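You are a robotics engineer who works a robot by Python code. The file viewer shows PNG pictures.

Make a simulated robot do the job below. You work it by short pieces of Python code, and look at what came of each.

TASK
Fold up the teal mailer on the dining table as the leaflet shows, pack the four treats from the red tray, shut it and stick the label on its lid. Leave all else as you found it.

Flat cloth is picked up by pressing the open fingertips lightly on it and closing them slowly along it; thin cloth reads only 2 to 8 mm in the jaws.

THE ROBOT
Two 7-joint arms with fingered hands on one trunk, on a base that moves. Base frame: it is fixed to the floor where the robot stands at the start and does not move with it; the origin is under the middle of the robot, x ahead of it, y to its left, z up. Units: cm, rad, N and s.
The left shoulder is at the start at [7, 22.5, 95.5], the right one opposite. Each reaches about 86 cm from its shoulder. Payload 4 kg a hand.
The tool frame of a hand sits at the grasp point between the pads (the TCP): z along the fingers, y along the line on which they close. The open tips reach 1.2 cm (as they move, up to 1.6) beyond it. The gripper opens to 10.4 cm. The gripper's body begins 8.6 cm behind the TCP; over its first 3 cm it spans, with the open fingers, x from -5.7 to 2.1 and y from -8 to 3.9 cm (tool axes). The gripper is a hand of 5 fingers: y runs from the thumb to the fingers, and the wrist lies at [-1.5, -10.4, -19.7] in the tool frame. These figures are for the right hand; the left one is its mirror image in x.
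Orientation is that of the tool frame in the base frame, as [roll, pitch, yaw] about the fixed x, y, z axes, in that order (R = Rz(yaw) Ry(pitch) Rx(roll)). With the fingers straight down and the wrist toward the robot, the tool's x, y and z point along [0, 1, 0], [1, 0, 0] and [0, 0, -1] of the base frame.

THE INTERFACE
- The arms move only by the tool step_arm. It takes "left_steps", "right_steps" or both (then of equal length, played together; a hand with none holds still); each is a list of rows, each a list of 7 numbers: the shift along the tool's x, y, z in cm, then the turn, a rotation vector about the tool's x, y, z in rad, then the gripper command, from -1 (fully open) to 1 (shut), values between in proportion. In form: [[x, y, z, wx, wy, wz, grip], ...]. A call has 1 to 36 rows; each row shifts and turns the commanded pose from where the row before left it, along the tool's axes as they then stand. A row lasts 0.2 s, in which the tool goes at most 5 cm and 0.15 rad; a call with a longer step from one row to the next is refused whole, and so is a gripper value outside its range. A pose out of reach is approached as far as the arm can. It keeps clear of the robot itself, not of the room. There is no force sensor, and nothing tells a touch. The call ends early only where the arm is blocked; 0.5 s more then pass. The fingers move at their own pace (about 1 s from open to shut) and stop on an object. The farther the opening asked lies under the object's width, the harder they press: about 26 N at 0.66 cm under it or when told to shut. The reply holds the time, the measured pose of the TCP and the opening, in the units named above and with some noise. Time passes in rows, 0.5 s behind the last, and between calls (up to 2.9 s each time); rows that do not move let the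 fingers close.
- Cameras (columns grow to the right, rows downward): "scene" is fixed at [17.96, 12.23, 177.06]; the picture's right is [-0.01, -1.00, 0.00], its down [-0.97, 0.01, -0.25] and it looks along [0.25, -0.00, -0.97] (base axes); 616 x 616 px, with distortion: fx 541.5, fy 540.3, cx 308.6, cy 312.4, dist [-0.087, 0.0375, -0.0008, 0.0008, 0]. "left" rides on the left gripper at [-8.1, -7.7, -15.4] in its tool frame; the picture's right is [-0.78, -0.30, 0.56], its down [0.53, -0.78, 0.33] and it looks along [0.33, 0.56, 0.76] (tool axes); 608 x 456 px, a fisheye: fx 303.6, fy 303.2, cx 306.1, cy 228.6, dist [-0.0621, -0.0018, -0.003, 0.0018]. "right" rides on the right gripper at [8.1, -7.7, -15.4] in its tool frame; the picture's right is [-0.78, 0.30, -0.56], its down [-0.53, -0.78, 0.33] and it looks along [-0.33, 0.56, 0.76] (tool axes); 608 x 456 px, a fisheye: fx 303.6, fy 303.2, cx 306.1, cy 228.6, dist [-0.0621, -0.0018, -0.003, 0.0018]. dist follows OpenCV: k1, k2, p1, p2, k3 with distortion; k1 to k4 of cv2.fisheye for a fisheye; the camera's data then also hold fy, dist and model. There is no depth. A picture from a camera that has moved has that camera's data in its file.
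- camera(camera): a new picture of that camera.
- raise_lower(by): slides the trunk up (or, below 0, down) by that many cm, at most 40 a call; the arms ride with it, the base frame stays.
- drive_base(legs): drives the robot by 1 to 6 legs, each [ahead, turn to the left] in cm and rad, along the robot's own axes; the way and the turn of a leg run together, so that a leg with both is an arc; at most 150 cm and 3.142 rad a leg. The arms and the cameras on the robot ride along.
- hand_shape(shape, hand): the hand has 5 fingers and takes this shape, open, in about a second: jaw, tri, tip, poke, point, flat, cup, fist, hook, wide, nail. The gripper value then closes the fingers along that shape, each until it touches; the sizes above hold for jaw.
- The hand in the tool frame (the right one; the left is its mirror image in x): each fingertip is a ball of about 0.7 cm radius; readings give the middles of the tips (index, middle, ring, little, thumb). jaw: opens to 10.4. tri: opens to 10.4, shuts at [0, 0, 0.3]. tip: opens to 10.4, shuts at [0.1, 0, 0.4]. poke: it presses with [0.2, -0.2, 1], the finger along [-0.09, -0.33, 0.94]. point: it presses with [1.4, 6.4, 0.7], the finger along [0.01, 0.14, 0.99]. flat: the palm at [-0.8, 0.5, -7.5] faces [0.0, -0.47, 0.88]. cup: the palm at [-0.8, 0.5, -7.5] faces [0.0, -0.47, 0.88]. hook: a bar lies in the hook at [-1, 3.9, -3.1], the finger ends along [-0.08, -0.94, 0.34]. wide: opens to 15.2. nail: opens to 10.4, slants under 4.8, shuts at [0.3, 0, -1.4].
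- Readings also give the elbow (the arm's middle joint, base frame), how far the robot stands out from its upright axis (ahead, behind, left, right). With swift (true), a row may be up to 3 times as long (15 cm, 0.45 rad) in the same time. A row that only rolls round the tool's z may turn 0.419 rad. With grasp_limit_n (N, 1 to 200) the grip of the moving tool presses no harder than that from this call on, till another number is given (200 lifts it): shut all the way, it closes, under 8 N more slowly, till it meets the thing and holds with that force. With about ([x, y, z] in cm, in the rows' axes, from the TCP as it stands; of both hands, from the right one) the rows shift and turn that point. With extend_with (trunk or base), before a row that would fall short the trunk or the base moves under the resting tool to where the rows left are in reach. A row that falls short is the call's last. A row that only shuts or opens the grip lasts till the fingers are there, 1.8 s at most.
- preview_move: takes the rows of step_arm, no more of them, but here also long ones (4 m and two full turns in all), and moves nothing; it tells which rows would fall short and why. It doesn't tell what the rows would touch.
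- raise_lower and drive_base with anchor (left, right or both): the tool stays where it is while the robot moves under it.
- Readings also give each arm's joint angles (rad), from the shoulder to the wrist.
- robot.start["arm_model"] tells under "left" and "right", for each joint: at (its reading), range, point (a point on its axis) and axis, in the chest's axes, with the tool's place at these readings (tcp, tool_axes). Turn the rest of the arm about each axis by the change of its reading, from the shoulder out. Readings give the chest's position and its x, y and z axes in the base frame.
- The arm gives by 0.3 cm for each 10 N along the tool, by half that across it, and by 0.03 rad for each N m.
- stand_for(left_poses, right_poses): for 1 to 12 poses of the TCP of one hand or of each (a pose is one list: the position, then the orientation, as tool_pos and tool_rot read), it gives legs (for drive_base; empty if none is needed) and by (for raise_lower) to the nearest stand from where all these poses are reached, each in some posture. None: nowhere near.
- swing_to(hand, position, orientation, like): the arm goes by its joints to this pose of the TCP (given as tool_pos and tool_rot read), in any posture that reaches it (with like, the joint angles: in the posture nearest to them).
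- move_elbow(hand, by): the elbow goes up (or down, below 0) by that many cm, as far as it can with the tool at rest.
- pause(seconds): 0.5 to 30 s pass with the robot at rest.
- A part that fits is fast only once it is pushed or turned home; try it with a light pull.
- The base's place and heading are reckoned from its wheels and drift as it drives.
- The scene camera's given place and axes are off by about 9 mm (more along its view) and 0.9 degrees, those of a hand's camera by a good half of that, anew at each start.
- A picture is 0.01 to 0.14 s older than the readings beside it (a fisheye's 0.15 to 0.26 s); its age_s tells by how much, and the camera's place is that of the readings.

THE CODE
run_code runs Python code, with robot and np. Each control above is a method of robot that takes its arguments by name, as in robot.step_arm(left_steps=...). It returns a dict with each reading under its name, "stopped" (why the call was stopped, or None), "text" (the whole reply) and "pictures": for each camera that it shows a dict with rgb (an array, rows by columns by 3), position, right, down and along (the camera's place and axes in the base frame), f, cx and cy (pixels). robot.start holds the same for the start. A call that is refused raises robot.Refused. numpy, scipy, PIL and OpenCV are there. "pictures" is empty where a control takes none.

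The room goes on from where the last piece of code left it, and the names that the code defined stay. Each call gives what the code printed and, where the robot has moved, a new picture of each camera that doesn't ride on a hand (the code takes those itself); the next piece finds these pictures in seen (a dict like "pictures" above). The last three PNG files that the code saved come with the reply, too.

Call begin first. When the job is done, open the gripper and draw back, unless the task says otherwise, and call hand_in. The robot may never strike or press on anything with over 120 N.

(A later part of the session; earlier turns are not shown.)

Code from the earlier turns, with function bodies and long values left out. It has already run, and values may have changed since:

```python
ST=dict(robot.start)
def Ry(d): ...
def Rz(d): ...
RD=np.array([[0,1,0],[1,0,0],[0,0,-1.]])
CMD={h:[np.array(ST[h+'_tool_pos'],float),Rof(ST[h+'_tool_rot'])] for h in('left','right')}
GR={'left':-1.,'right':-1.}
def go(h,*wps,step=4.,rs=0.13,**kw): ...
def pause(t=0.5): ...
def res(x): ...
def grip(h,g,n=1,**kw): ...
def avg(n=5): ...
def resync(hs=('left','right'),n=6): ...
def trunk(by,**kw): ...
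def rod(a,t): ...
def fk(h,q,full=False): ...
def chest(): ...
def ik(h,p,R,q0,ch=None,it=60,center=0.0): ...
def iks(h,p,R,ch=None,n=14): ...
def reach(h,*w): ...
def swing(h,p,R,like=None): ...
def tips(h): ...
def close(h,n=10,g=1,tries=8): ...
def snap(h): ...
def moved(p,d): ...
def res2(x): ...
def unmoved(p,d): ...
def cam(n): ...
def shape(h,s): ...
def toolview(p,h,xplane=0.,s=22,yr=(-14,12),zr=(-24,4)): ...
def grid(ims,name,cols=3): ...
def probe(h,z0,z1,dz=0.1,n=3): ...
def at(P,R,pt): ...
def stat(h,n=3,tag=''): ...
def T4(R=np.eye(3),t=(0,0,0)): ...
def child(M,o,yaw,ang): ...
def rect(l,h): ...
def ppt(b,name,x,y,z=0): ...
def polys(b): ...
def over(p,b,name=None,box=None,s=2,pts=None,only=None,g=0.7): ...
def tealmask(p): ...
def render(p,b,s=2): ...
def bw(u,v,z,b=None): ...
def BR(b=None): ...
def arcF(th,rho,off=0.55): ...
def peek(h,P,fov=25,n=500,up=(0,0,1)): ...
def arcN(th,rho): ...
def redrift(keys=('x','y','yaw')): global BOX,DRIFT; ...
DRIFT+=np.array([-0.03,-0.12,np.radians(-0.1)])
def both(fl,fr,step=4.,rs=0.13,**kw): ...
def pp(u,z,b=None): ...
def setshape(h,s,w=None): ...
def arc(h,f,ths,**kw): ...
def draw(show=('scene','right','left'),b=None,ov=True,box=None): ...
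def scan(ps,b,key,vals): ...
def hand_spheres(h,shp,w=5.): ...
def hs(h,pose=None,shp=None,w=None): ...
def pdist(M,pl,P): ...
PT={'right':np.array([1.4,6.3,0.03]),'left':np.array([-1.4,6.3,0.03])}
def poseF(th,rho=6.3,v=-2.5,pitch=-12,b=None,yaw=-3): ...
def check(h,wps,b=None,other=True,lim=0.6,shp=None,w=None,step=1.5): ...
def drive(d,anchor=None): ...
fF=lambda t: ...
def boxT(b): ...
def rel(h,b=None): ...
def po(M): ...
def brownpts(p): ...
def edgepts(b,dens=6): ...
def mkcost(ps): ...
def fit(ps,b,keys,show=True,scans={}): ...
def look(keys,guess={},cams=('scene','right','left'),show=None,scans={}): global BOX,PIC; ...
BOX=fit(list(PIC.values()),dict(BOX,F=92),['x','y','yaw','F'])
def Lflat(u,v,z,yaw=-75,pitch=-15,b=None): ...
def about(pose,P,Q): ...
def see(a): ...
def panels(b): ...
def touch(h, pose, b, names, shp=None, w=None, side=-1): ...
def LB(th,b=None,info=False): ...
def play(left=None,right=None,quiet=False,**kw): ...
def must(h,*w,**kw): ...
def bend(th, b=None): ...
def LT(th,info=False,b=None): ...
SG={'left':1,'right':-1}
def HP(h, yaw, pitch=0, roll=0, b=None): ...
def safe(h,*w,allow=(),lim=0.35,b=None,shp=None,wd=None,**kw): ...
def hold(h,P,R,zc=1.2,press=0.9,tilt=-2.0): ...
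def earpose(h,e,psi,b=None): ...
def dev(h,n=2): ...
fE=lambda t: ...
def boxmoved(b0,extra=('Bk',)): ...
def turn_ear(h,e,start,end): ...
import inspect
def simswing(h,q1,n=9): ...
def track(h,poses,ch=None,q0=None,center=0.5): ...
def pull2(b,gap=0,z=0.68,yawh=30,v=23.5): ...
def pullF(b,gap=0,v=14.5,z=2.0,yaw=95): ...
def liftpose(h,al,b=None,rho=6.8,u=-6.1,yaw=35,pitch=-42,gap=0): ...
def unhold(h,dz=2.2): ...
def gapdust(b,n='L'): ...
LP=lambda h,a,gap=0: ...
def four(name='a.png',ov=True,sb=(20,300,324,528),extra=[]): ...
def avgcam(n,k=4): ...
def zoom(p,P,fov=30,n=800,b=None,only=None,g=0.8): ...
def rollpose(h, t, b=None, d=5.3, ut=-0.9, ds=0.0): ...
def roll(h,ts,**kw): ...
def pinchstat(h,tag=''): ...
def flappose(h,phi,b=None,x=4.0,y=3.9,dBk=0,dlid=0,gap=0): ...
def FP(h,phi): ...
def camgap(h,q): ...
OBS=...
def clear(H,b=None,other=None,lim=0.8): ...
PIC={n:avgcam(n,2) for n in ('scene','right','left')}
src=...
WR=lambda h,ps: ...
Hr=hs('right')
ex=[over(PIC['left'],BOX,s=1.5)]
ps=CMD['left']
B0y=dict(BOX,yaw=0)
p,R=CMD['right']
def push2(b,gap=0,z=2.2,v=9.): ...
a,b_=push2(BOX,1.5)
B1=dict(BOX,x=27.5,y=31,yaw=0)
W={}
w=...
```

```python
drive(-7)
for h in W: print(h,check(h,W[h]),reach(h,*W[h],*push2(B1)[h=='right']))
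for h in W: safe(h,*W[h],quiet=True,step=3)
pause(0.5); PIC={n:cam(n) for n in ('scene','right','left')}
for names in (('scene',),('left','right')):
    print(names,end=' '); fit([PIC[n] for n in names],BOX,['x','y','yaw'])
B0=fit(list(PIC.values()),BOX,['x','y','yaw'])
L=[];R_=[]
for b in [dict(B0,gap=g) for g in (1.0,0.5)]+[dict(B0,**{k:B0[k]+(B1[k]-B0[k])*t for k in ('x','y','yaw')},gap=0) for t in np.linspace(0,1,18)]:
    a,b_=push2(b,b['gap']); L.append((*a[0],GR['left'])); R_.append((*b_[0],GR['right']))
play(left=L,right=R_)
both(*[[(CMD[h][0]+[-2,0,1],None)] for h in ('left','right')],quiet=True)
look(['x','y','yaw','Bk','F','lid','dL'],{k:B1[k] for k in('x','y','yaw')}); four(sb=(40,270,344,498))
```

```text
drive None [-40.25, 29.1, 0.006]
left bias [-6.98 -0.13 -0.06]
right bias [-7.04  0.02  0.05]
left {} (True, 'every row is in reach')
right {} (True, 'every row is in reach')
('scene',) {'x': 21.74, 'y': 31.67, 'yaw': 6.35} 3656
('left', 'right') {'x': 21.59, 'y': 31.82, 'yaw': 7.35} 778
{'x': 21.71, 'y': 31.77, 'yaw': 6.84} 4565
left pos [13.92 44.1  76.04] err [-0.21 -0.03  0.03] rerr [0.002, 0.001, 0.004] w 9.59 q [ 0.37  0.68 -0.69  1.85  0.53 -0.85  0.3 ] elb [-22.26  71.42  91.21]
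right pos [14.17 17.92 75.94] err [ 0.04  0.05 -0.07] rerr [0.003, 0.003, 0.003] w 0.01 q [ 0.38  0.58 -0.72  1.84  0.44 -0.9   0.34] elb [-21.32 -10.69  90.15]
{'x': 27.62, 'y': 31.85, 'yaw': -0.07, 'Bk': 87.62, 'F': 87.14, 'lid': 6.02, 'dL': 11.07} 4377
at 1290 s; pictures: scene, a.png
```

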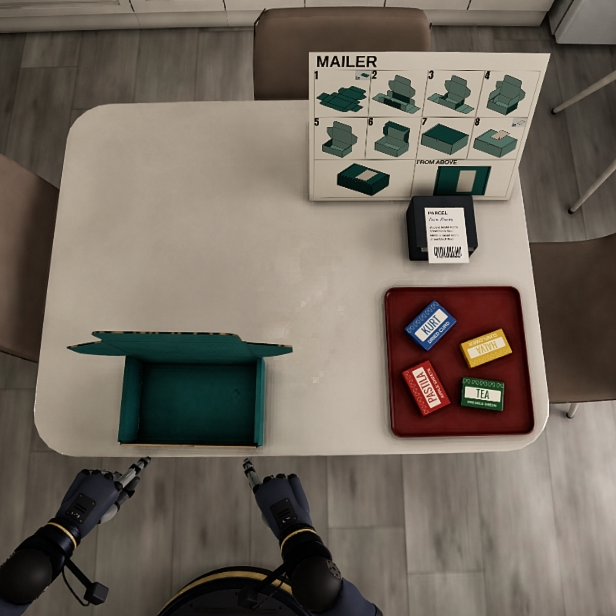

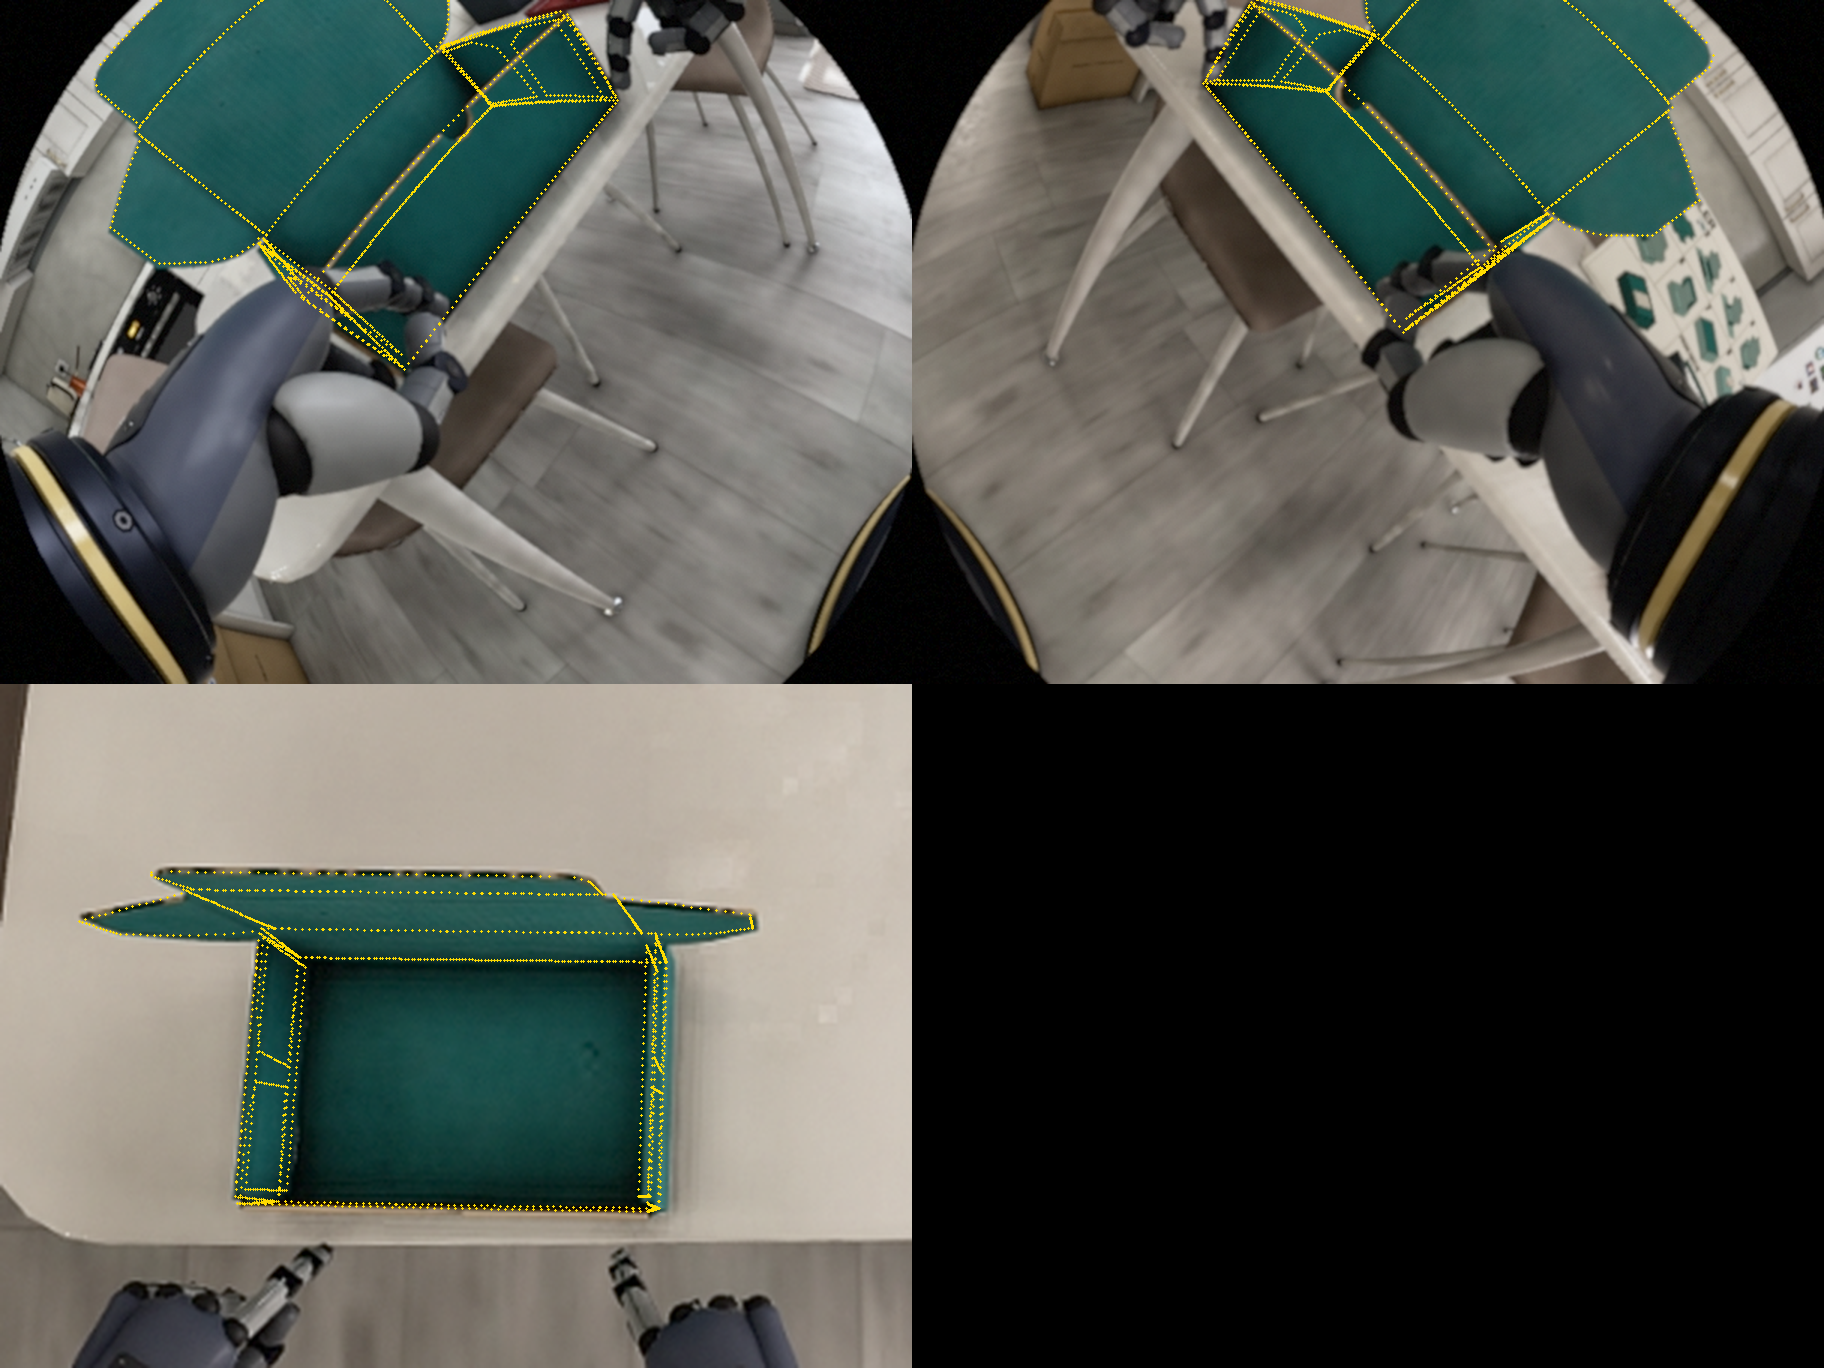

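```python
both([(CMD['left'][0]+[-5,4,4],None)],[(CMD['right'][0]+[-5,-4,4],None)],quiet=True)
safe('left',([2,58,90],HP('left',65,-22)),([0,60,96],HP('left',80,-28)),quiet=True,step=3)
safe('right',([-2,10,95],HP('right',55,-10)),quiet=True,step=3)
setshape('right','tip',9.5)
drive(31)
look(['x','y','yaw']); print(ST['robot x, y, heading'])
def cornerpose(h,z=1.15,roll=20,b=None,du=0,dv=0,w=9.5):
    b=b or BOX; s=-SG[h]; R=HP(h,0,0,roll,b); it=np.array([0.05*-SG[h],w/2+0.72,0.35])
    P=bw(6.3+du,s*(10.3+dv),z-0.3,b); return (at(P,R,it),R)
for r in (20,-20):
    ps=cornerpose('right',roll=r); print(r,ps[0],'wrist',(WR('right',ps)-bw(0,0,0))@BR(),clear(hs('right',ps,'tip',9.5),dict(BOX,dL=96,lid=8,Bk=90),None,1.0))
```

```text
right tip 9.45 [[0.14, 5.81, 0.27], [-0.92, -0.44, -4.69], [-2.36, -0.7, -5.62], [-3.52, -0.83, -6.31], [0.11, -5.61, 0.27]] None
right 9.1 [[0.04, 5.4, 0.29], [-0.92, -0.44, -4.69], [-2.39, -0.66, -5.47], [-3.56, -0.85, -6.22], [-0.07, -5.6, 0.29]]
drive None [-9.92, 29.29, 0.004]
left bias [30.45  0.45 -0.08]
right bias [30.69  0.47 -0.12]
{'x': 27.42, 'y': 31.98, 'yaw': -0.01} 4572
[-9.93, 29.29, 0.004]
20 [28.25 42.11 76.21] wrist [-9.57  1.99 19.16] {'base:index': -0.1, 'base:thumb': 0.0, 'Bk:index': -0.4, 'eFL:thumb': 0.7, 'eBL:index': 0.7, 'sL:index': 0.8, 'sL:thumb': 0.8, 'iL:index': 0.2, 'iL:thumb': 0.3, 'table:index': 0.1}
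-20 [28.25 42.35 76.25] wrist [-9.57 15.7  20.22] {'base:index': -0.0, 'base:thumb': 0.0, 'Bk:index': -0.3, 'eFL:mid': 0.8, 'eFL:thumb': -0.8, 'eBL:mid': -0.6, 'eBL:index': -0.7, 'eBL:palm': 0.7, 'dL:mid': 0.5, 'dL:palm': -1.2, 'dL:little': 0.4, 'dL:ring': -0.9, 'sL:thumb': -0.8, 'sL:palm': -0.0, 'sL:mid': -0.8, 'sL:ring': 0.8, 'sL:index': -0.8, 'pL:thumb': 0.1, 'pL:palm': -0.0, 'pL:mid': -0.9, 'pL:ring': 0.3, 'pL:index': 0.6, 'iL:thumb': -0.8, 'iL:palm': 0.2, 'iL:mid': -0.8, 'iL:ring': 0.3, 'iL:index': -0.7}
at 1305 s; pictures: scene
```

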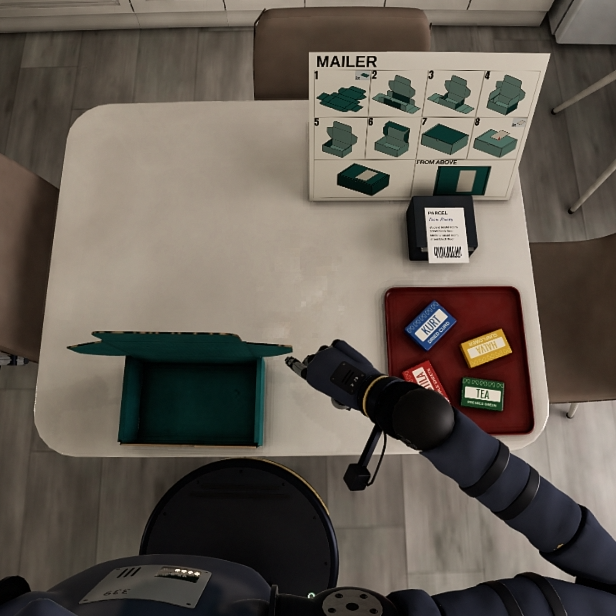

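```python
def cornerhold(h,press=0.7):
    CP=lambda z,du=-0.3,dv=0.1: cornerpose(h,z=z,du=du,dv=dv)
    w=[CP(14,-2.5,-5),CP(6,-1.0,-2),CP(2.2,-0.7,-0.6)]
    safe(h,*w,step=2.5,rs=0.1,quiet=True)
    go(h,CP(1.6),CP(1.15-press),step=0.4,quiet=True); print('hold',dev(h,3),ST[h+'_fingertips'][0],ST[h+'_fingertips'][4],(tips(h)[[0,4]]-bw(0,0,0))@BR())
safe('right',(bw(-4,-10,17),HP('right',25,0,10)),step=3,quiet=True)
cornerhold('right')
look(['x','y','yaw','Bk','lid','dL']); Be=dict(BOX); Hr=hs('right')
def FP(h,phi): return flappose(h,phi,dBk=np.interp(phi,[10,30,70,95],[0,2.5,2.5,2]),dlid=np.interp(phi,[10,35,60,95],[0,6,6,2]))
for phi in (-8,20,60,95):
    ps,b,who=FP('left',phi); print(phi,'wrist',WR('left',ps),clear(hs('left',ps,'point'),b,Hr,0.5),{k:v for k,v in clear(Hr,b,None,1.0).items() if k[:2] in('dL','li')})
ps=FP('left',-6)[0]
w=[(ps[0]+[-3,6.5,12],HP('left',95,-30)),(ps[0]+[1,4.5,10],ps[1]),(ps[0]+[1,1,8],ps[1]),(ps[0]+[0.5,0,0],ps[1])]
print([WR('left',x) for x in w]); print(check('left',w),reach('left',*w,*[FP('left',t)[0] for t in (0,30,60,95)]))
for r in track('left',w+[ps]): print(r[0],round(r[1],2),round(r[2],2),r[3])
four(sb=(20,270,324,498))
```

```text
Traceback (most recent call last):
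  File "code153", line 6, in <module>
    safe('right',(bw(-4,-10,17),HP('right',25,0,10)),step=3,quiet=True)
    ~~~~^^^^^^^^^^^^^^^^^^^^^^^^^^^^^^^^^^^^^^^^^^^^^^^^^^^^^^^^^^^^^^^
  File "code82", line 5, in safe
    return must(h,*w,**kw)
  File "code71", line 21, in must
    if not ok: raise RuntimeError(t)
               ^^^^^^^^^^^^^^^^^^^^^
RuntimeError: right hand would fall short: row 2, 3, 4, 5 (row 2: joint 4 at its end (1 is at the shoulder); short by 1.9 cm and 0.07 rad; the last pose is in reach with the trunk moved by 10.0 cm; with extend_with the robot looks for a place from which the rows are in reach)
at 1305 s; pictures: scene
```

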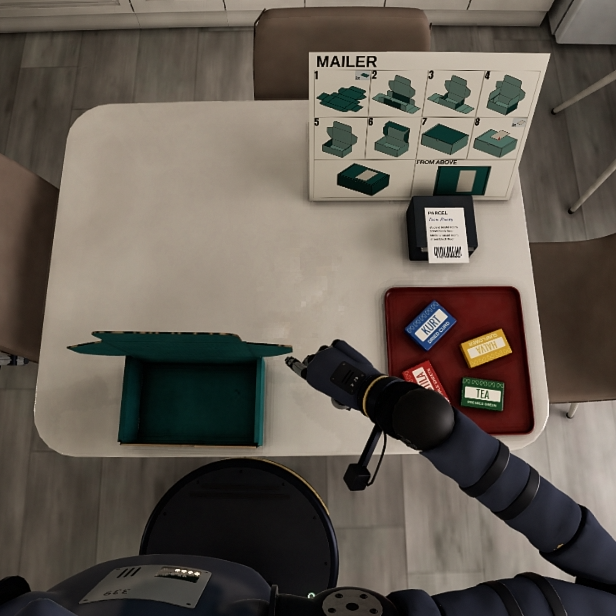

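```python
def cornerhold(h,press=0.7):
    CP=lambda z,du=-0.3,dv=0.1: cornerpose(h,z=z,du=du,dv=dv)
    w=[CP(10.5,-1.6,-3.5),CP(6,-1.0,-2),CP(2.2,-0.7,-0.6)]
    safe(h,*w,step=2.5,rs=0.1,quiet=True)
    go(h,CP(1.6),CP(1.15-press),step=0.4,quiet=True); print('hold',dev(h,3),ST[h+'_fingertips'][0],ST[h+'_fingertips'][4],(tips(h)[[0,4]]-bw(0,0,0))@BR())
trunk(4)
safe('right',(bw(-1,-17,12),HP('right',60,-5)),(bw(-1,-6,11.5),HP('right',60,0)),(bw(-1,3,11),HP('right',35,0,8)),step=3,quiet=True)
cornerhold('right')
look(['x','y','yaw','Bk','lid','dL']); Be=dict(BOX); Hr=hs('right')
def FP(h,phi): return flappose(h,phi,dBk=np.interp(phi,[10,30,70,95],[0,2.5,2.5,2]),dlid=np.interp(phi,[10,35,60,95],[0,6,6,2]))
for phi in (-8,20,60,95):
    ps,b,who=FP('left',phi); print(phi,'wrist',WR('left',ps),clear(hs('left',ps,'point'),b,Hr,0.5),{k:v for k,v in clear(Hr,b,None,1.0).items() if k[:2] in('dL','li')})
ps=FP('left',-6)[0]
w=[(ps[0]+[-3,6.5,12],HP('left',95,-30)),(ps[0]+[1,4.5,10],ps[1]),(ps[0]+[1,1,8],ps[1]),(ps[0]+[0.5,0,0],ps[1])]
print([WR('left',x) for x in w]); print(check('left',w),reach('left',*w,*[FP('left',t)[0] for t in (0,30,60,95)]))
for r in track('left',w+[ps]): print(r[0],round(r[1],2),round(r[2],2),r[3])
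four(sb=(20,270,324,498))
```

```text
left bias [ 0.07 -0.06  3.93]
right bias [-0.05 -0.13  3.96]
chest [-9.55, 29.55, 119.54]
hold (0.5538988791944817, [0.1, 0.06, 0.54], [0.006, -0.001, 0.0]) [0.01, 5.29, 0.44] [0.02, -5.77, 0.17] [[ 5.96 10.46  0.63]
 [-5.1  10.38  0.85]]
{'x': 27.05, 'y': 32.57, 'yaw': 0.54, 'Bk': 86.56, 'lid': 6.16, 'dL': 10.68} 4912
-8 wrist [44.7  71.01 93.96] {'dL:index': -0.0} {}
20 wrist [38.65 72.48 92.65] {'dL:index': 0.0, 'chairL:wrist': 1.7} {}
60 wrist [29.6  71.95 89.71] {'dL:index': -0.0} {}
95 wrist [24.95 69.16 89.88] {'dL:index': -0.0} {}
[array([ 38.55,  77.48, 107.3 ]), array([ 45.48,  75.58, 103.96]), array([ 45.48,  72.08, 101.96]), array([44.98, 71.08, 93.96])]
{} (True, 'every row is in reach')
[ 0.49  0.96 -0.33  1.47  2.18 -1.62 -1.42] 0.0 0.39 [  7.75  78.76 103.43]
[ 0.76  0.82 -0.6   1.14  2.22 -1.76 -1.59] 0.0 0.25 [ 14.43  75.34 103.88]
[ 0.71  0.76 -0.59  1.19  2.16 -1.69 -1.58] 0.0 0.31 [ 14.48  73.98 102.07]
[ 0.65  0.67 -0.6   1.04  2.08 -1.68 -1.75] 0.0 0.33 [14.41 71.61 99.39]
[ 0.63  0.68 -0.6   1.07  2.08 -1.67 -1.74] 0.0 0.33 [13.89 71.9  99.24]
at 1317 s; pictures: scene, a.png
```

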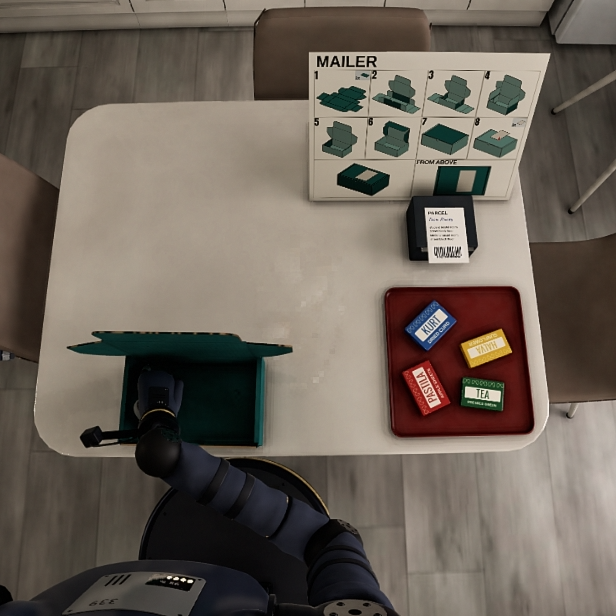

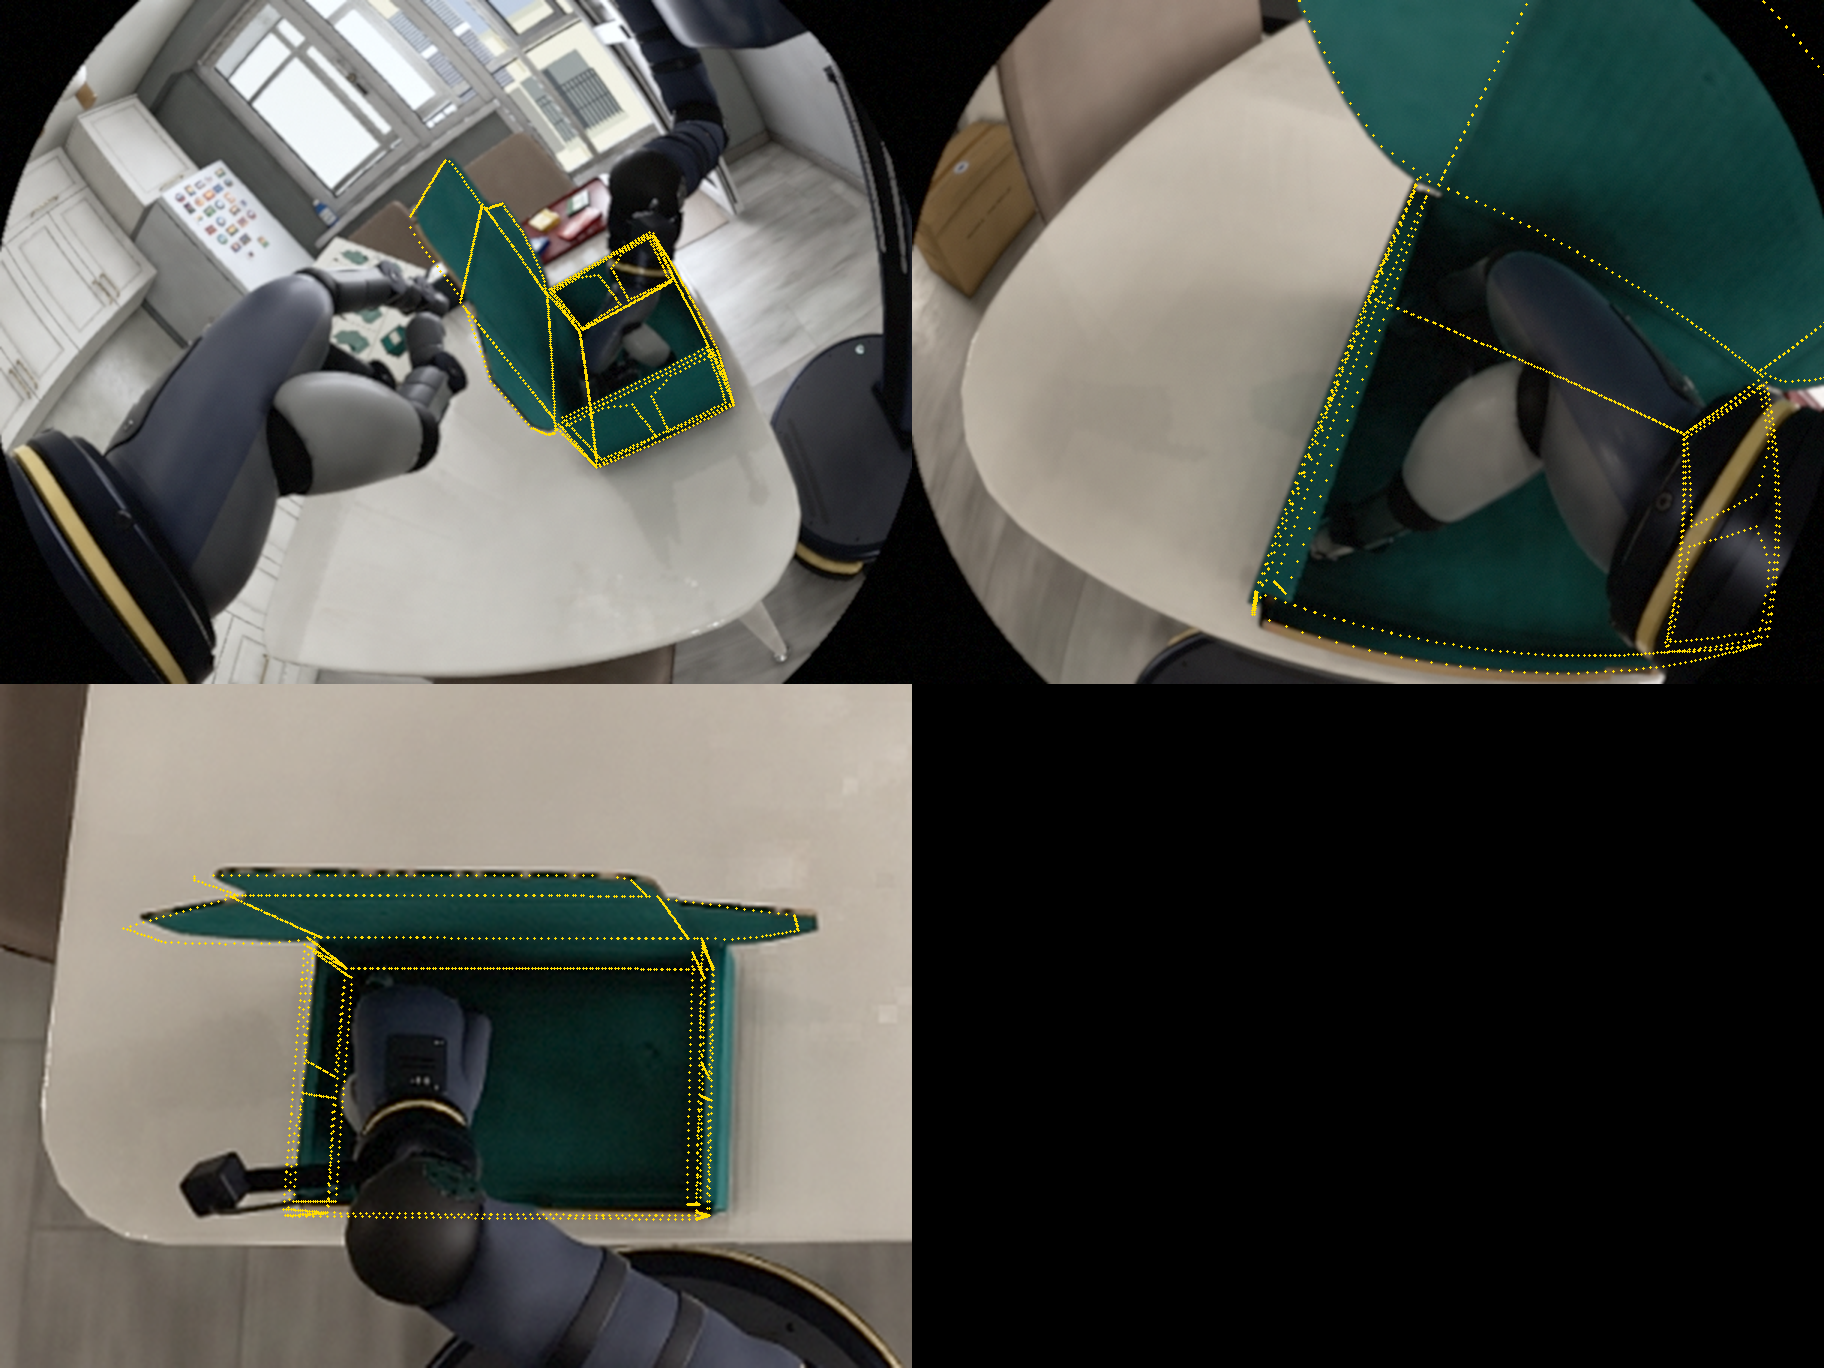

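```python
def redrift(keys=('x','y','yaw'),yaw=True):
    global DRIFT,BOX,PIC
    PIC={n:avgcam(n,2) for n in ('scene','right','left')}
    out={}
    for names in (('scene',),('left',),('right',),('left','right')):
        b=BOX
        for _ in range(2): b=fit([PIC[n] for n in names],b,list(keys),show=False)
        out[names]=b; print(names,{k:b[k] for k in keys})
    s,h=out[('scene',)],out[('left','right')]
    DRIFT=DRIFT+[s['x']-h['x'],s['y']-h['y'],np.radians(s['yaw']-h['yaw'])*0.5*yaw]; print('DRIFT',DRIFT)
    look(list(keys),{k:h[k] for k in keys})
BOX.update(Bk=87.6,lid=6.0,dL=11)
redrift(); print((tips('right')[[0,4]]-bw(0,0,0))@BR()); four(sb=(20,270,324,498))
```

```text
('scene',) {'x': 27.54, 'y': 31.58, 'yaw': -0.14}
('left',) {'x': 26.88, 'y': 32.56, 'yaw': -0.63}
('right',) {'x': 26.94, 'y': 32.7, 'yaw': -0.12}
('left', 'right') {'x': 26.92, 'y': 32.71, 'yaw': -0.19}
DRIFT [ 0.98 -0.86 -0.01]
{'x': 26.92, 'y': 32.71, 'yaw': -0.2} 3755
[[ 6.43  9.75  0.63]
 [-4.63  9.63  0.85]]
at 1317 s; pictures: a.png
```

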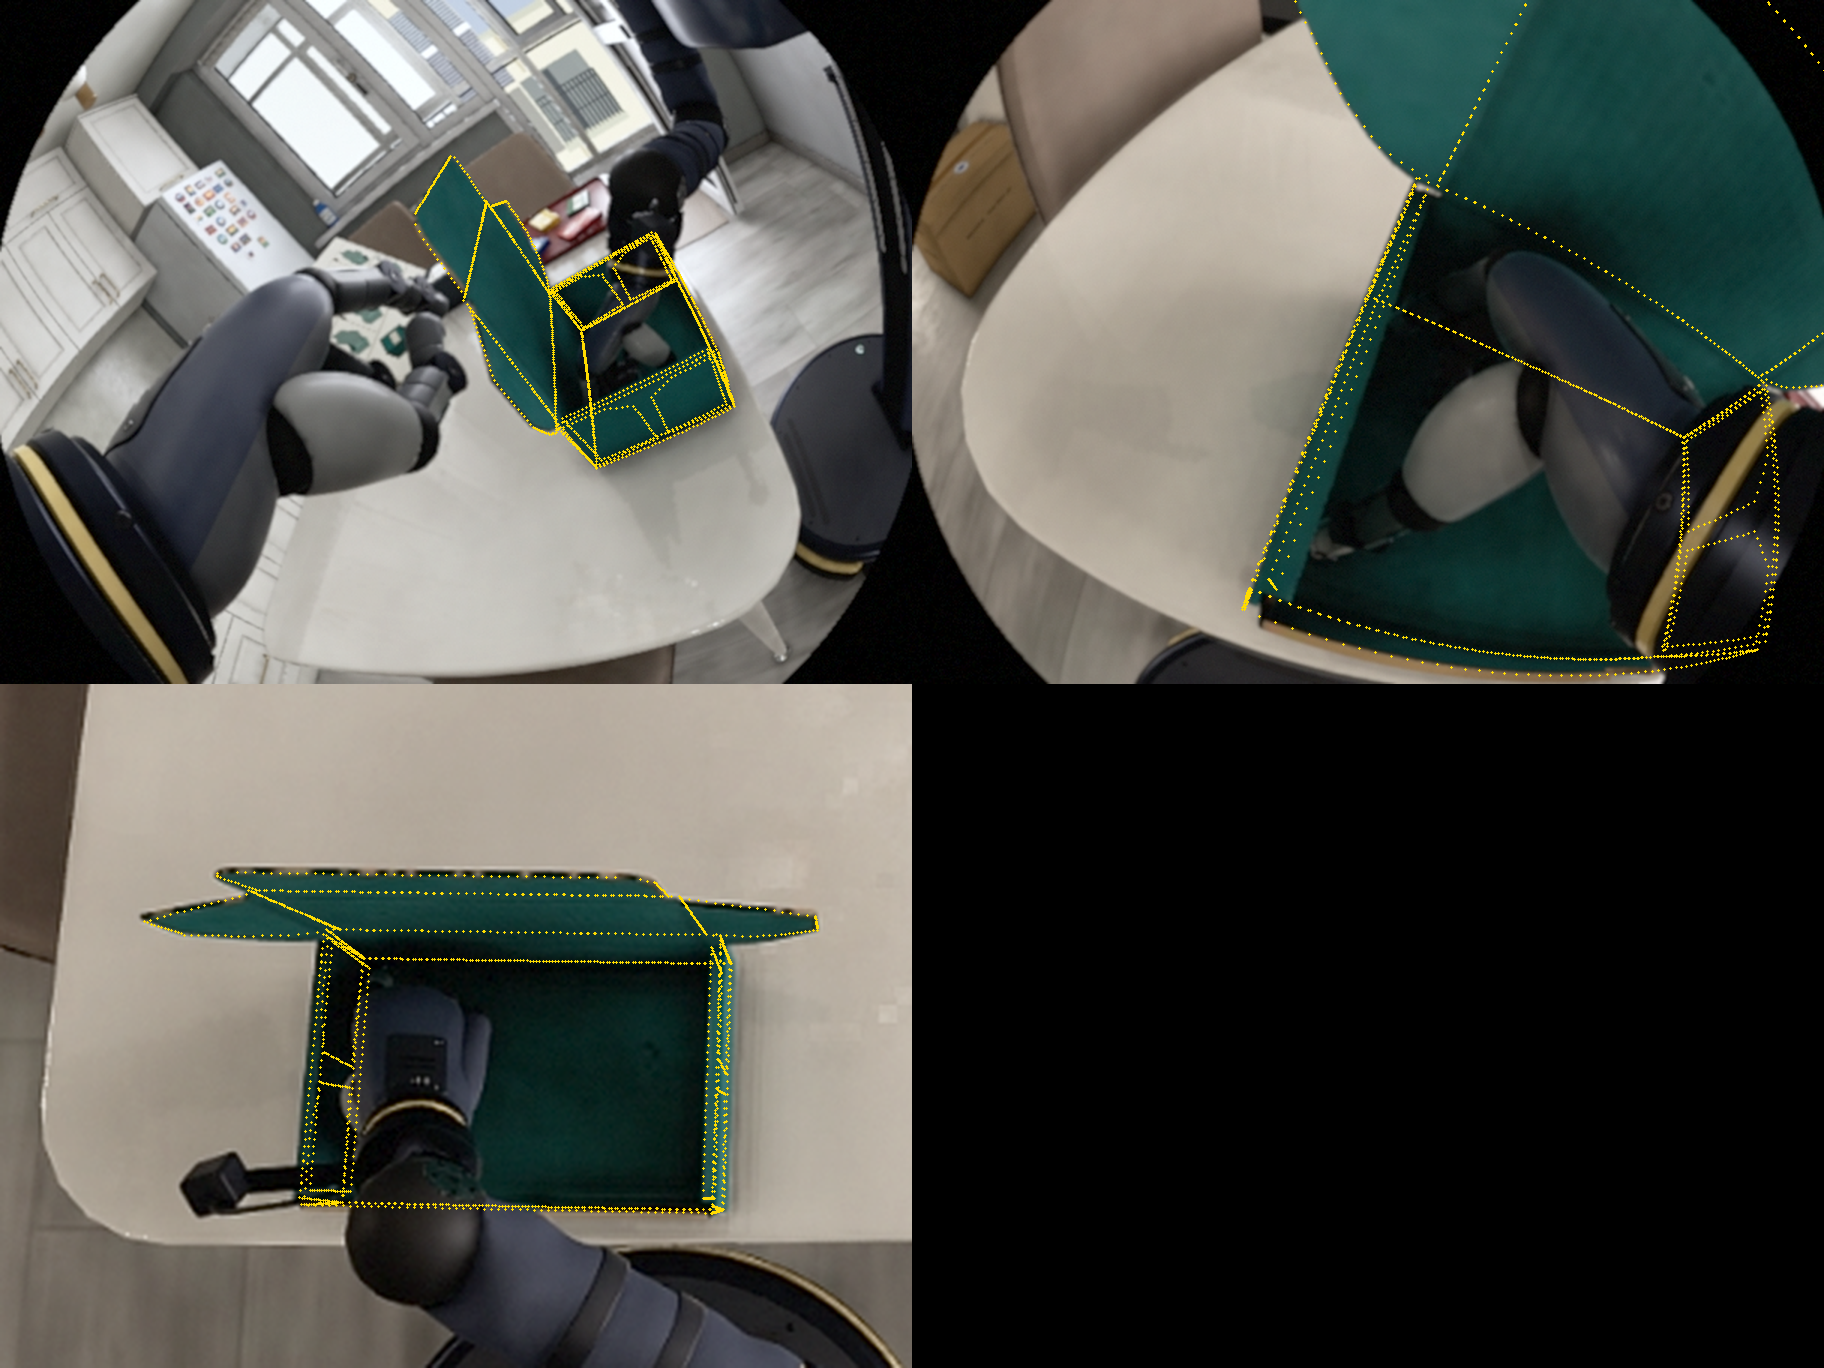

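```python
sh=np.array([-0.6,1.1,0])
OBS={k:(np.array(lo)+sh,np.array(hi)+sh) for k,(lo,hi) in OBS.items()}
p,R=CMD['right']; go('right',(p+[0,0,1.1],None),(p+[-0.1,0.7,1.1],None),(p+[-0.1,0.7,0.1],None),step=0.4,quiet=True)
print(dev('right'),(tips('right')[[0,4]]-bw(0,0,0))@BR())
src=inspect.getsource(flappose) if False else src
exec(src.replace("np.interp(phi,[0,60],[-34,-42])","np.interp(phi,[30,75],[-33,-42])"))
look(['x','y','yaw','Bk','lid','dL']); Be=dict(BOX)
ps=FP('left',-4)[0]
w=[(ps[0]+[-3,6.5,12],HP('left',95,-30)),(ps[0]+[1,4.5,10],ps[1]),(ps[0]+[1,1,8],ps[1]),(ps[0]+[0.5,0,0],ps[1])]
print([clear(hs('left',FP('left',a)[0]),FP('left',a)[1],hs('right'),0.4) for a in (0,20,40,60,95)])
safe('left',*w,step=1.8,rs=0.07); go('left',ps,quiet=True)
arc('left',lambda a:FP('left',a)[0],np.arange(0,46,3.),quiet=True); print(dev('left'),dev('right'))
look(['x','y','yaw','Bk','lid','dL'],{'dL':45,'Bk':90,'lid':12},scans={'lid':np.arange(0,25,2.),'dL':np.arange(0,70,4.)}); four(sb=(20,270,324,498))
```

```text
(0.4627834142744922, [0.1, 0.11, 0.44], [0.008, 0.001, -0.001]) [[ 6.45 10.43  0.64]
 [-4.59 10.42  0.7 ]]
{'x': 26.91, 'y': 32.9, 'yaw': -0.34, 'Bk': 87.74, 'lid': 5.94, 'dL': 10.38} 3794
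[{'dL:index': -0.0}, {'dL:index': 0.0}, {'dL:index': 0.0}, {'dL:index': 0.0}, {'dL:index': -0.0}]
left pos [38.94 52.51 83.66] err [ 0.06 -0.04  0.11] rerr [-0.001, -0.003, 0.005] w 9.59 q [ 0.66  0.7  -0.65  1.07  2.11 -1.66 -1.75] elb [ 14.41  72.52 100.18]
(0.34756108576638345, [0.06, 0.32, 0.12], [-0.001, 0.002, 0.006]) (0.6133359398667302, [0.08, 0.11, 0.6], [0.008, 0.001, -0.0])
{'x': 26.71, 'y': 32.98, 'yaw': 0.37, 'Bk': 89.9, 'lid': 9.82, 'dL': 42.28} 3827
at 1331 s; pictures: scene, a.png
```

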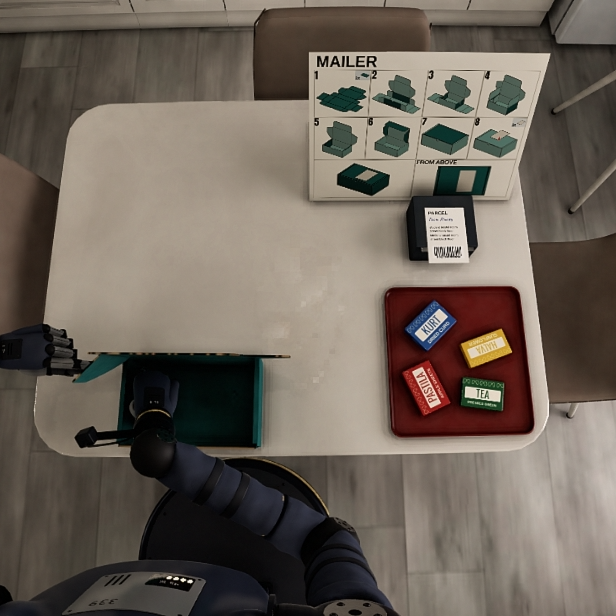

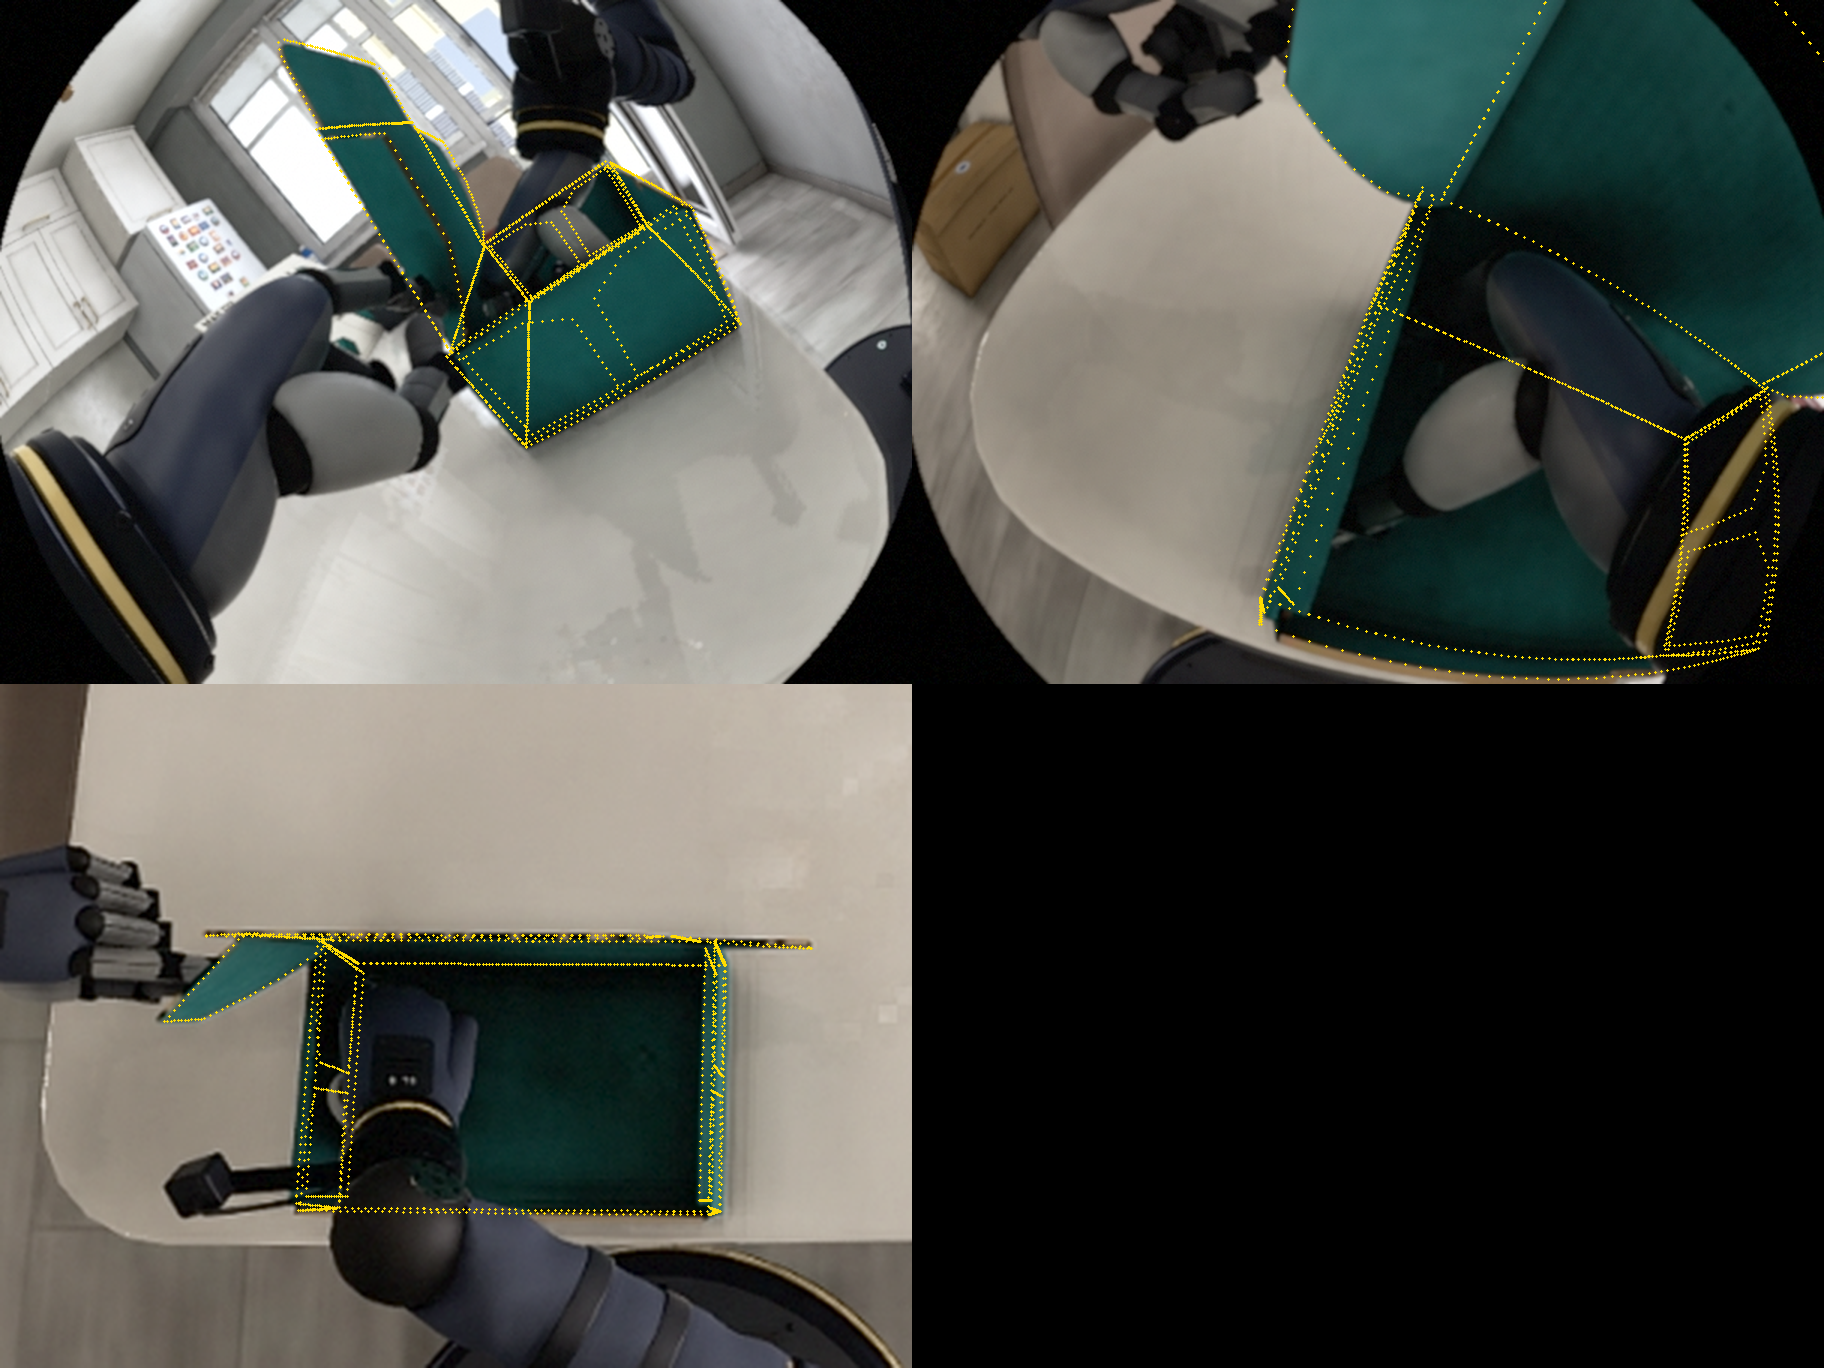

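```python
arc('left',lambda a:FP('left',a)[0],np.r_[np.arange(48,91,3.),92],quiet=True); print(dev('left'),dev('right'))
look(['x','y','yaw','Bk','lid','dL'],{'dL':90},scans={'lid':np.arange(0,25,2.),'dL':np.arange(70,110,3.)})
pl,pr=avgcam('left'),avgcam('right')
ims=[zoom(pr,bw(6,11,10),50,g=0.7),zoom(pr,bw(6,11,10),50,b=BOX,only=('dL','lid','iL','Bk'),g=0.7),zoom(pl,bw(4,11,11),50),zoom(pl,bw(4,11,11),50,b=BOX,only=('dL','lid','sL','Bk'))]; grid(ims,'b.png',2)
arc('left',lambda a:FP('left',a)[0],np.arange(88,49,-4.),quiet=True); pause(1)
look(['x','y','yaw','Bk','lid','dL'],{'dL':68},scans={'lid':np.arange(0,25,2.),'dL':np.arange(50,95,3.)}); four(sb=(20,270,324,498))
```

```text
(0.32788871359433036, [0.17, 0.22, 0.17], [-0.003, -0.002, 0.001]) (0.6158520938593719, [0.09, 0.12, 0.6], [0.008, 0.001, -0.0])
{'x': 26.72, 'y': 32.93, 'yaw': 0.5, 'Bk': 89.37, 'lid': 6.13, 'dL': 90.02} 4068
{'x': 26.61, 'y': 32.93, 'yaw': 0.26, 'Bk': 89.37, 'lid': 4.1, 'dL': 64.27} 3915
at 1340 s; pictures: scene, b.png, a.png
```

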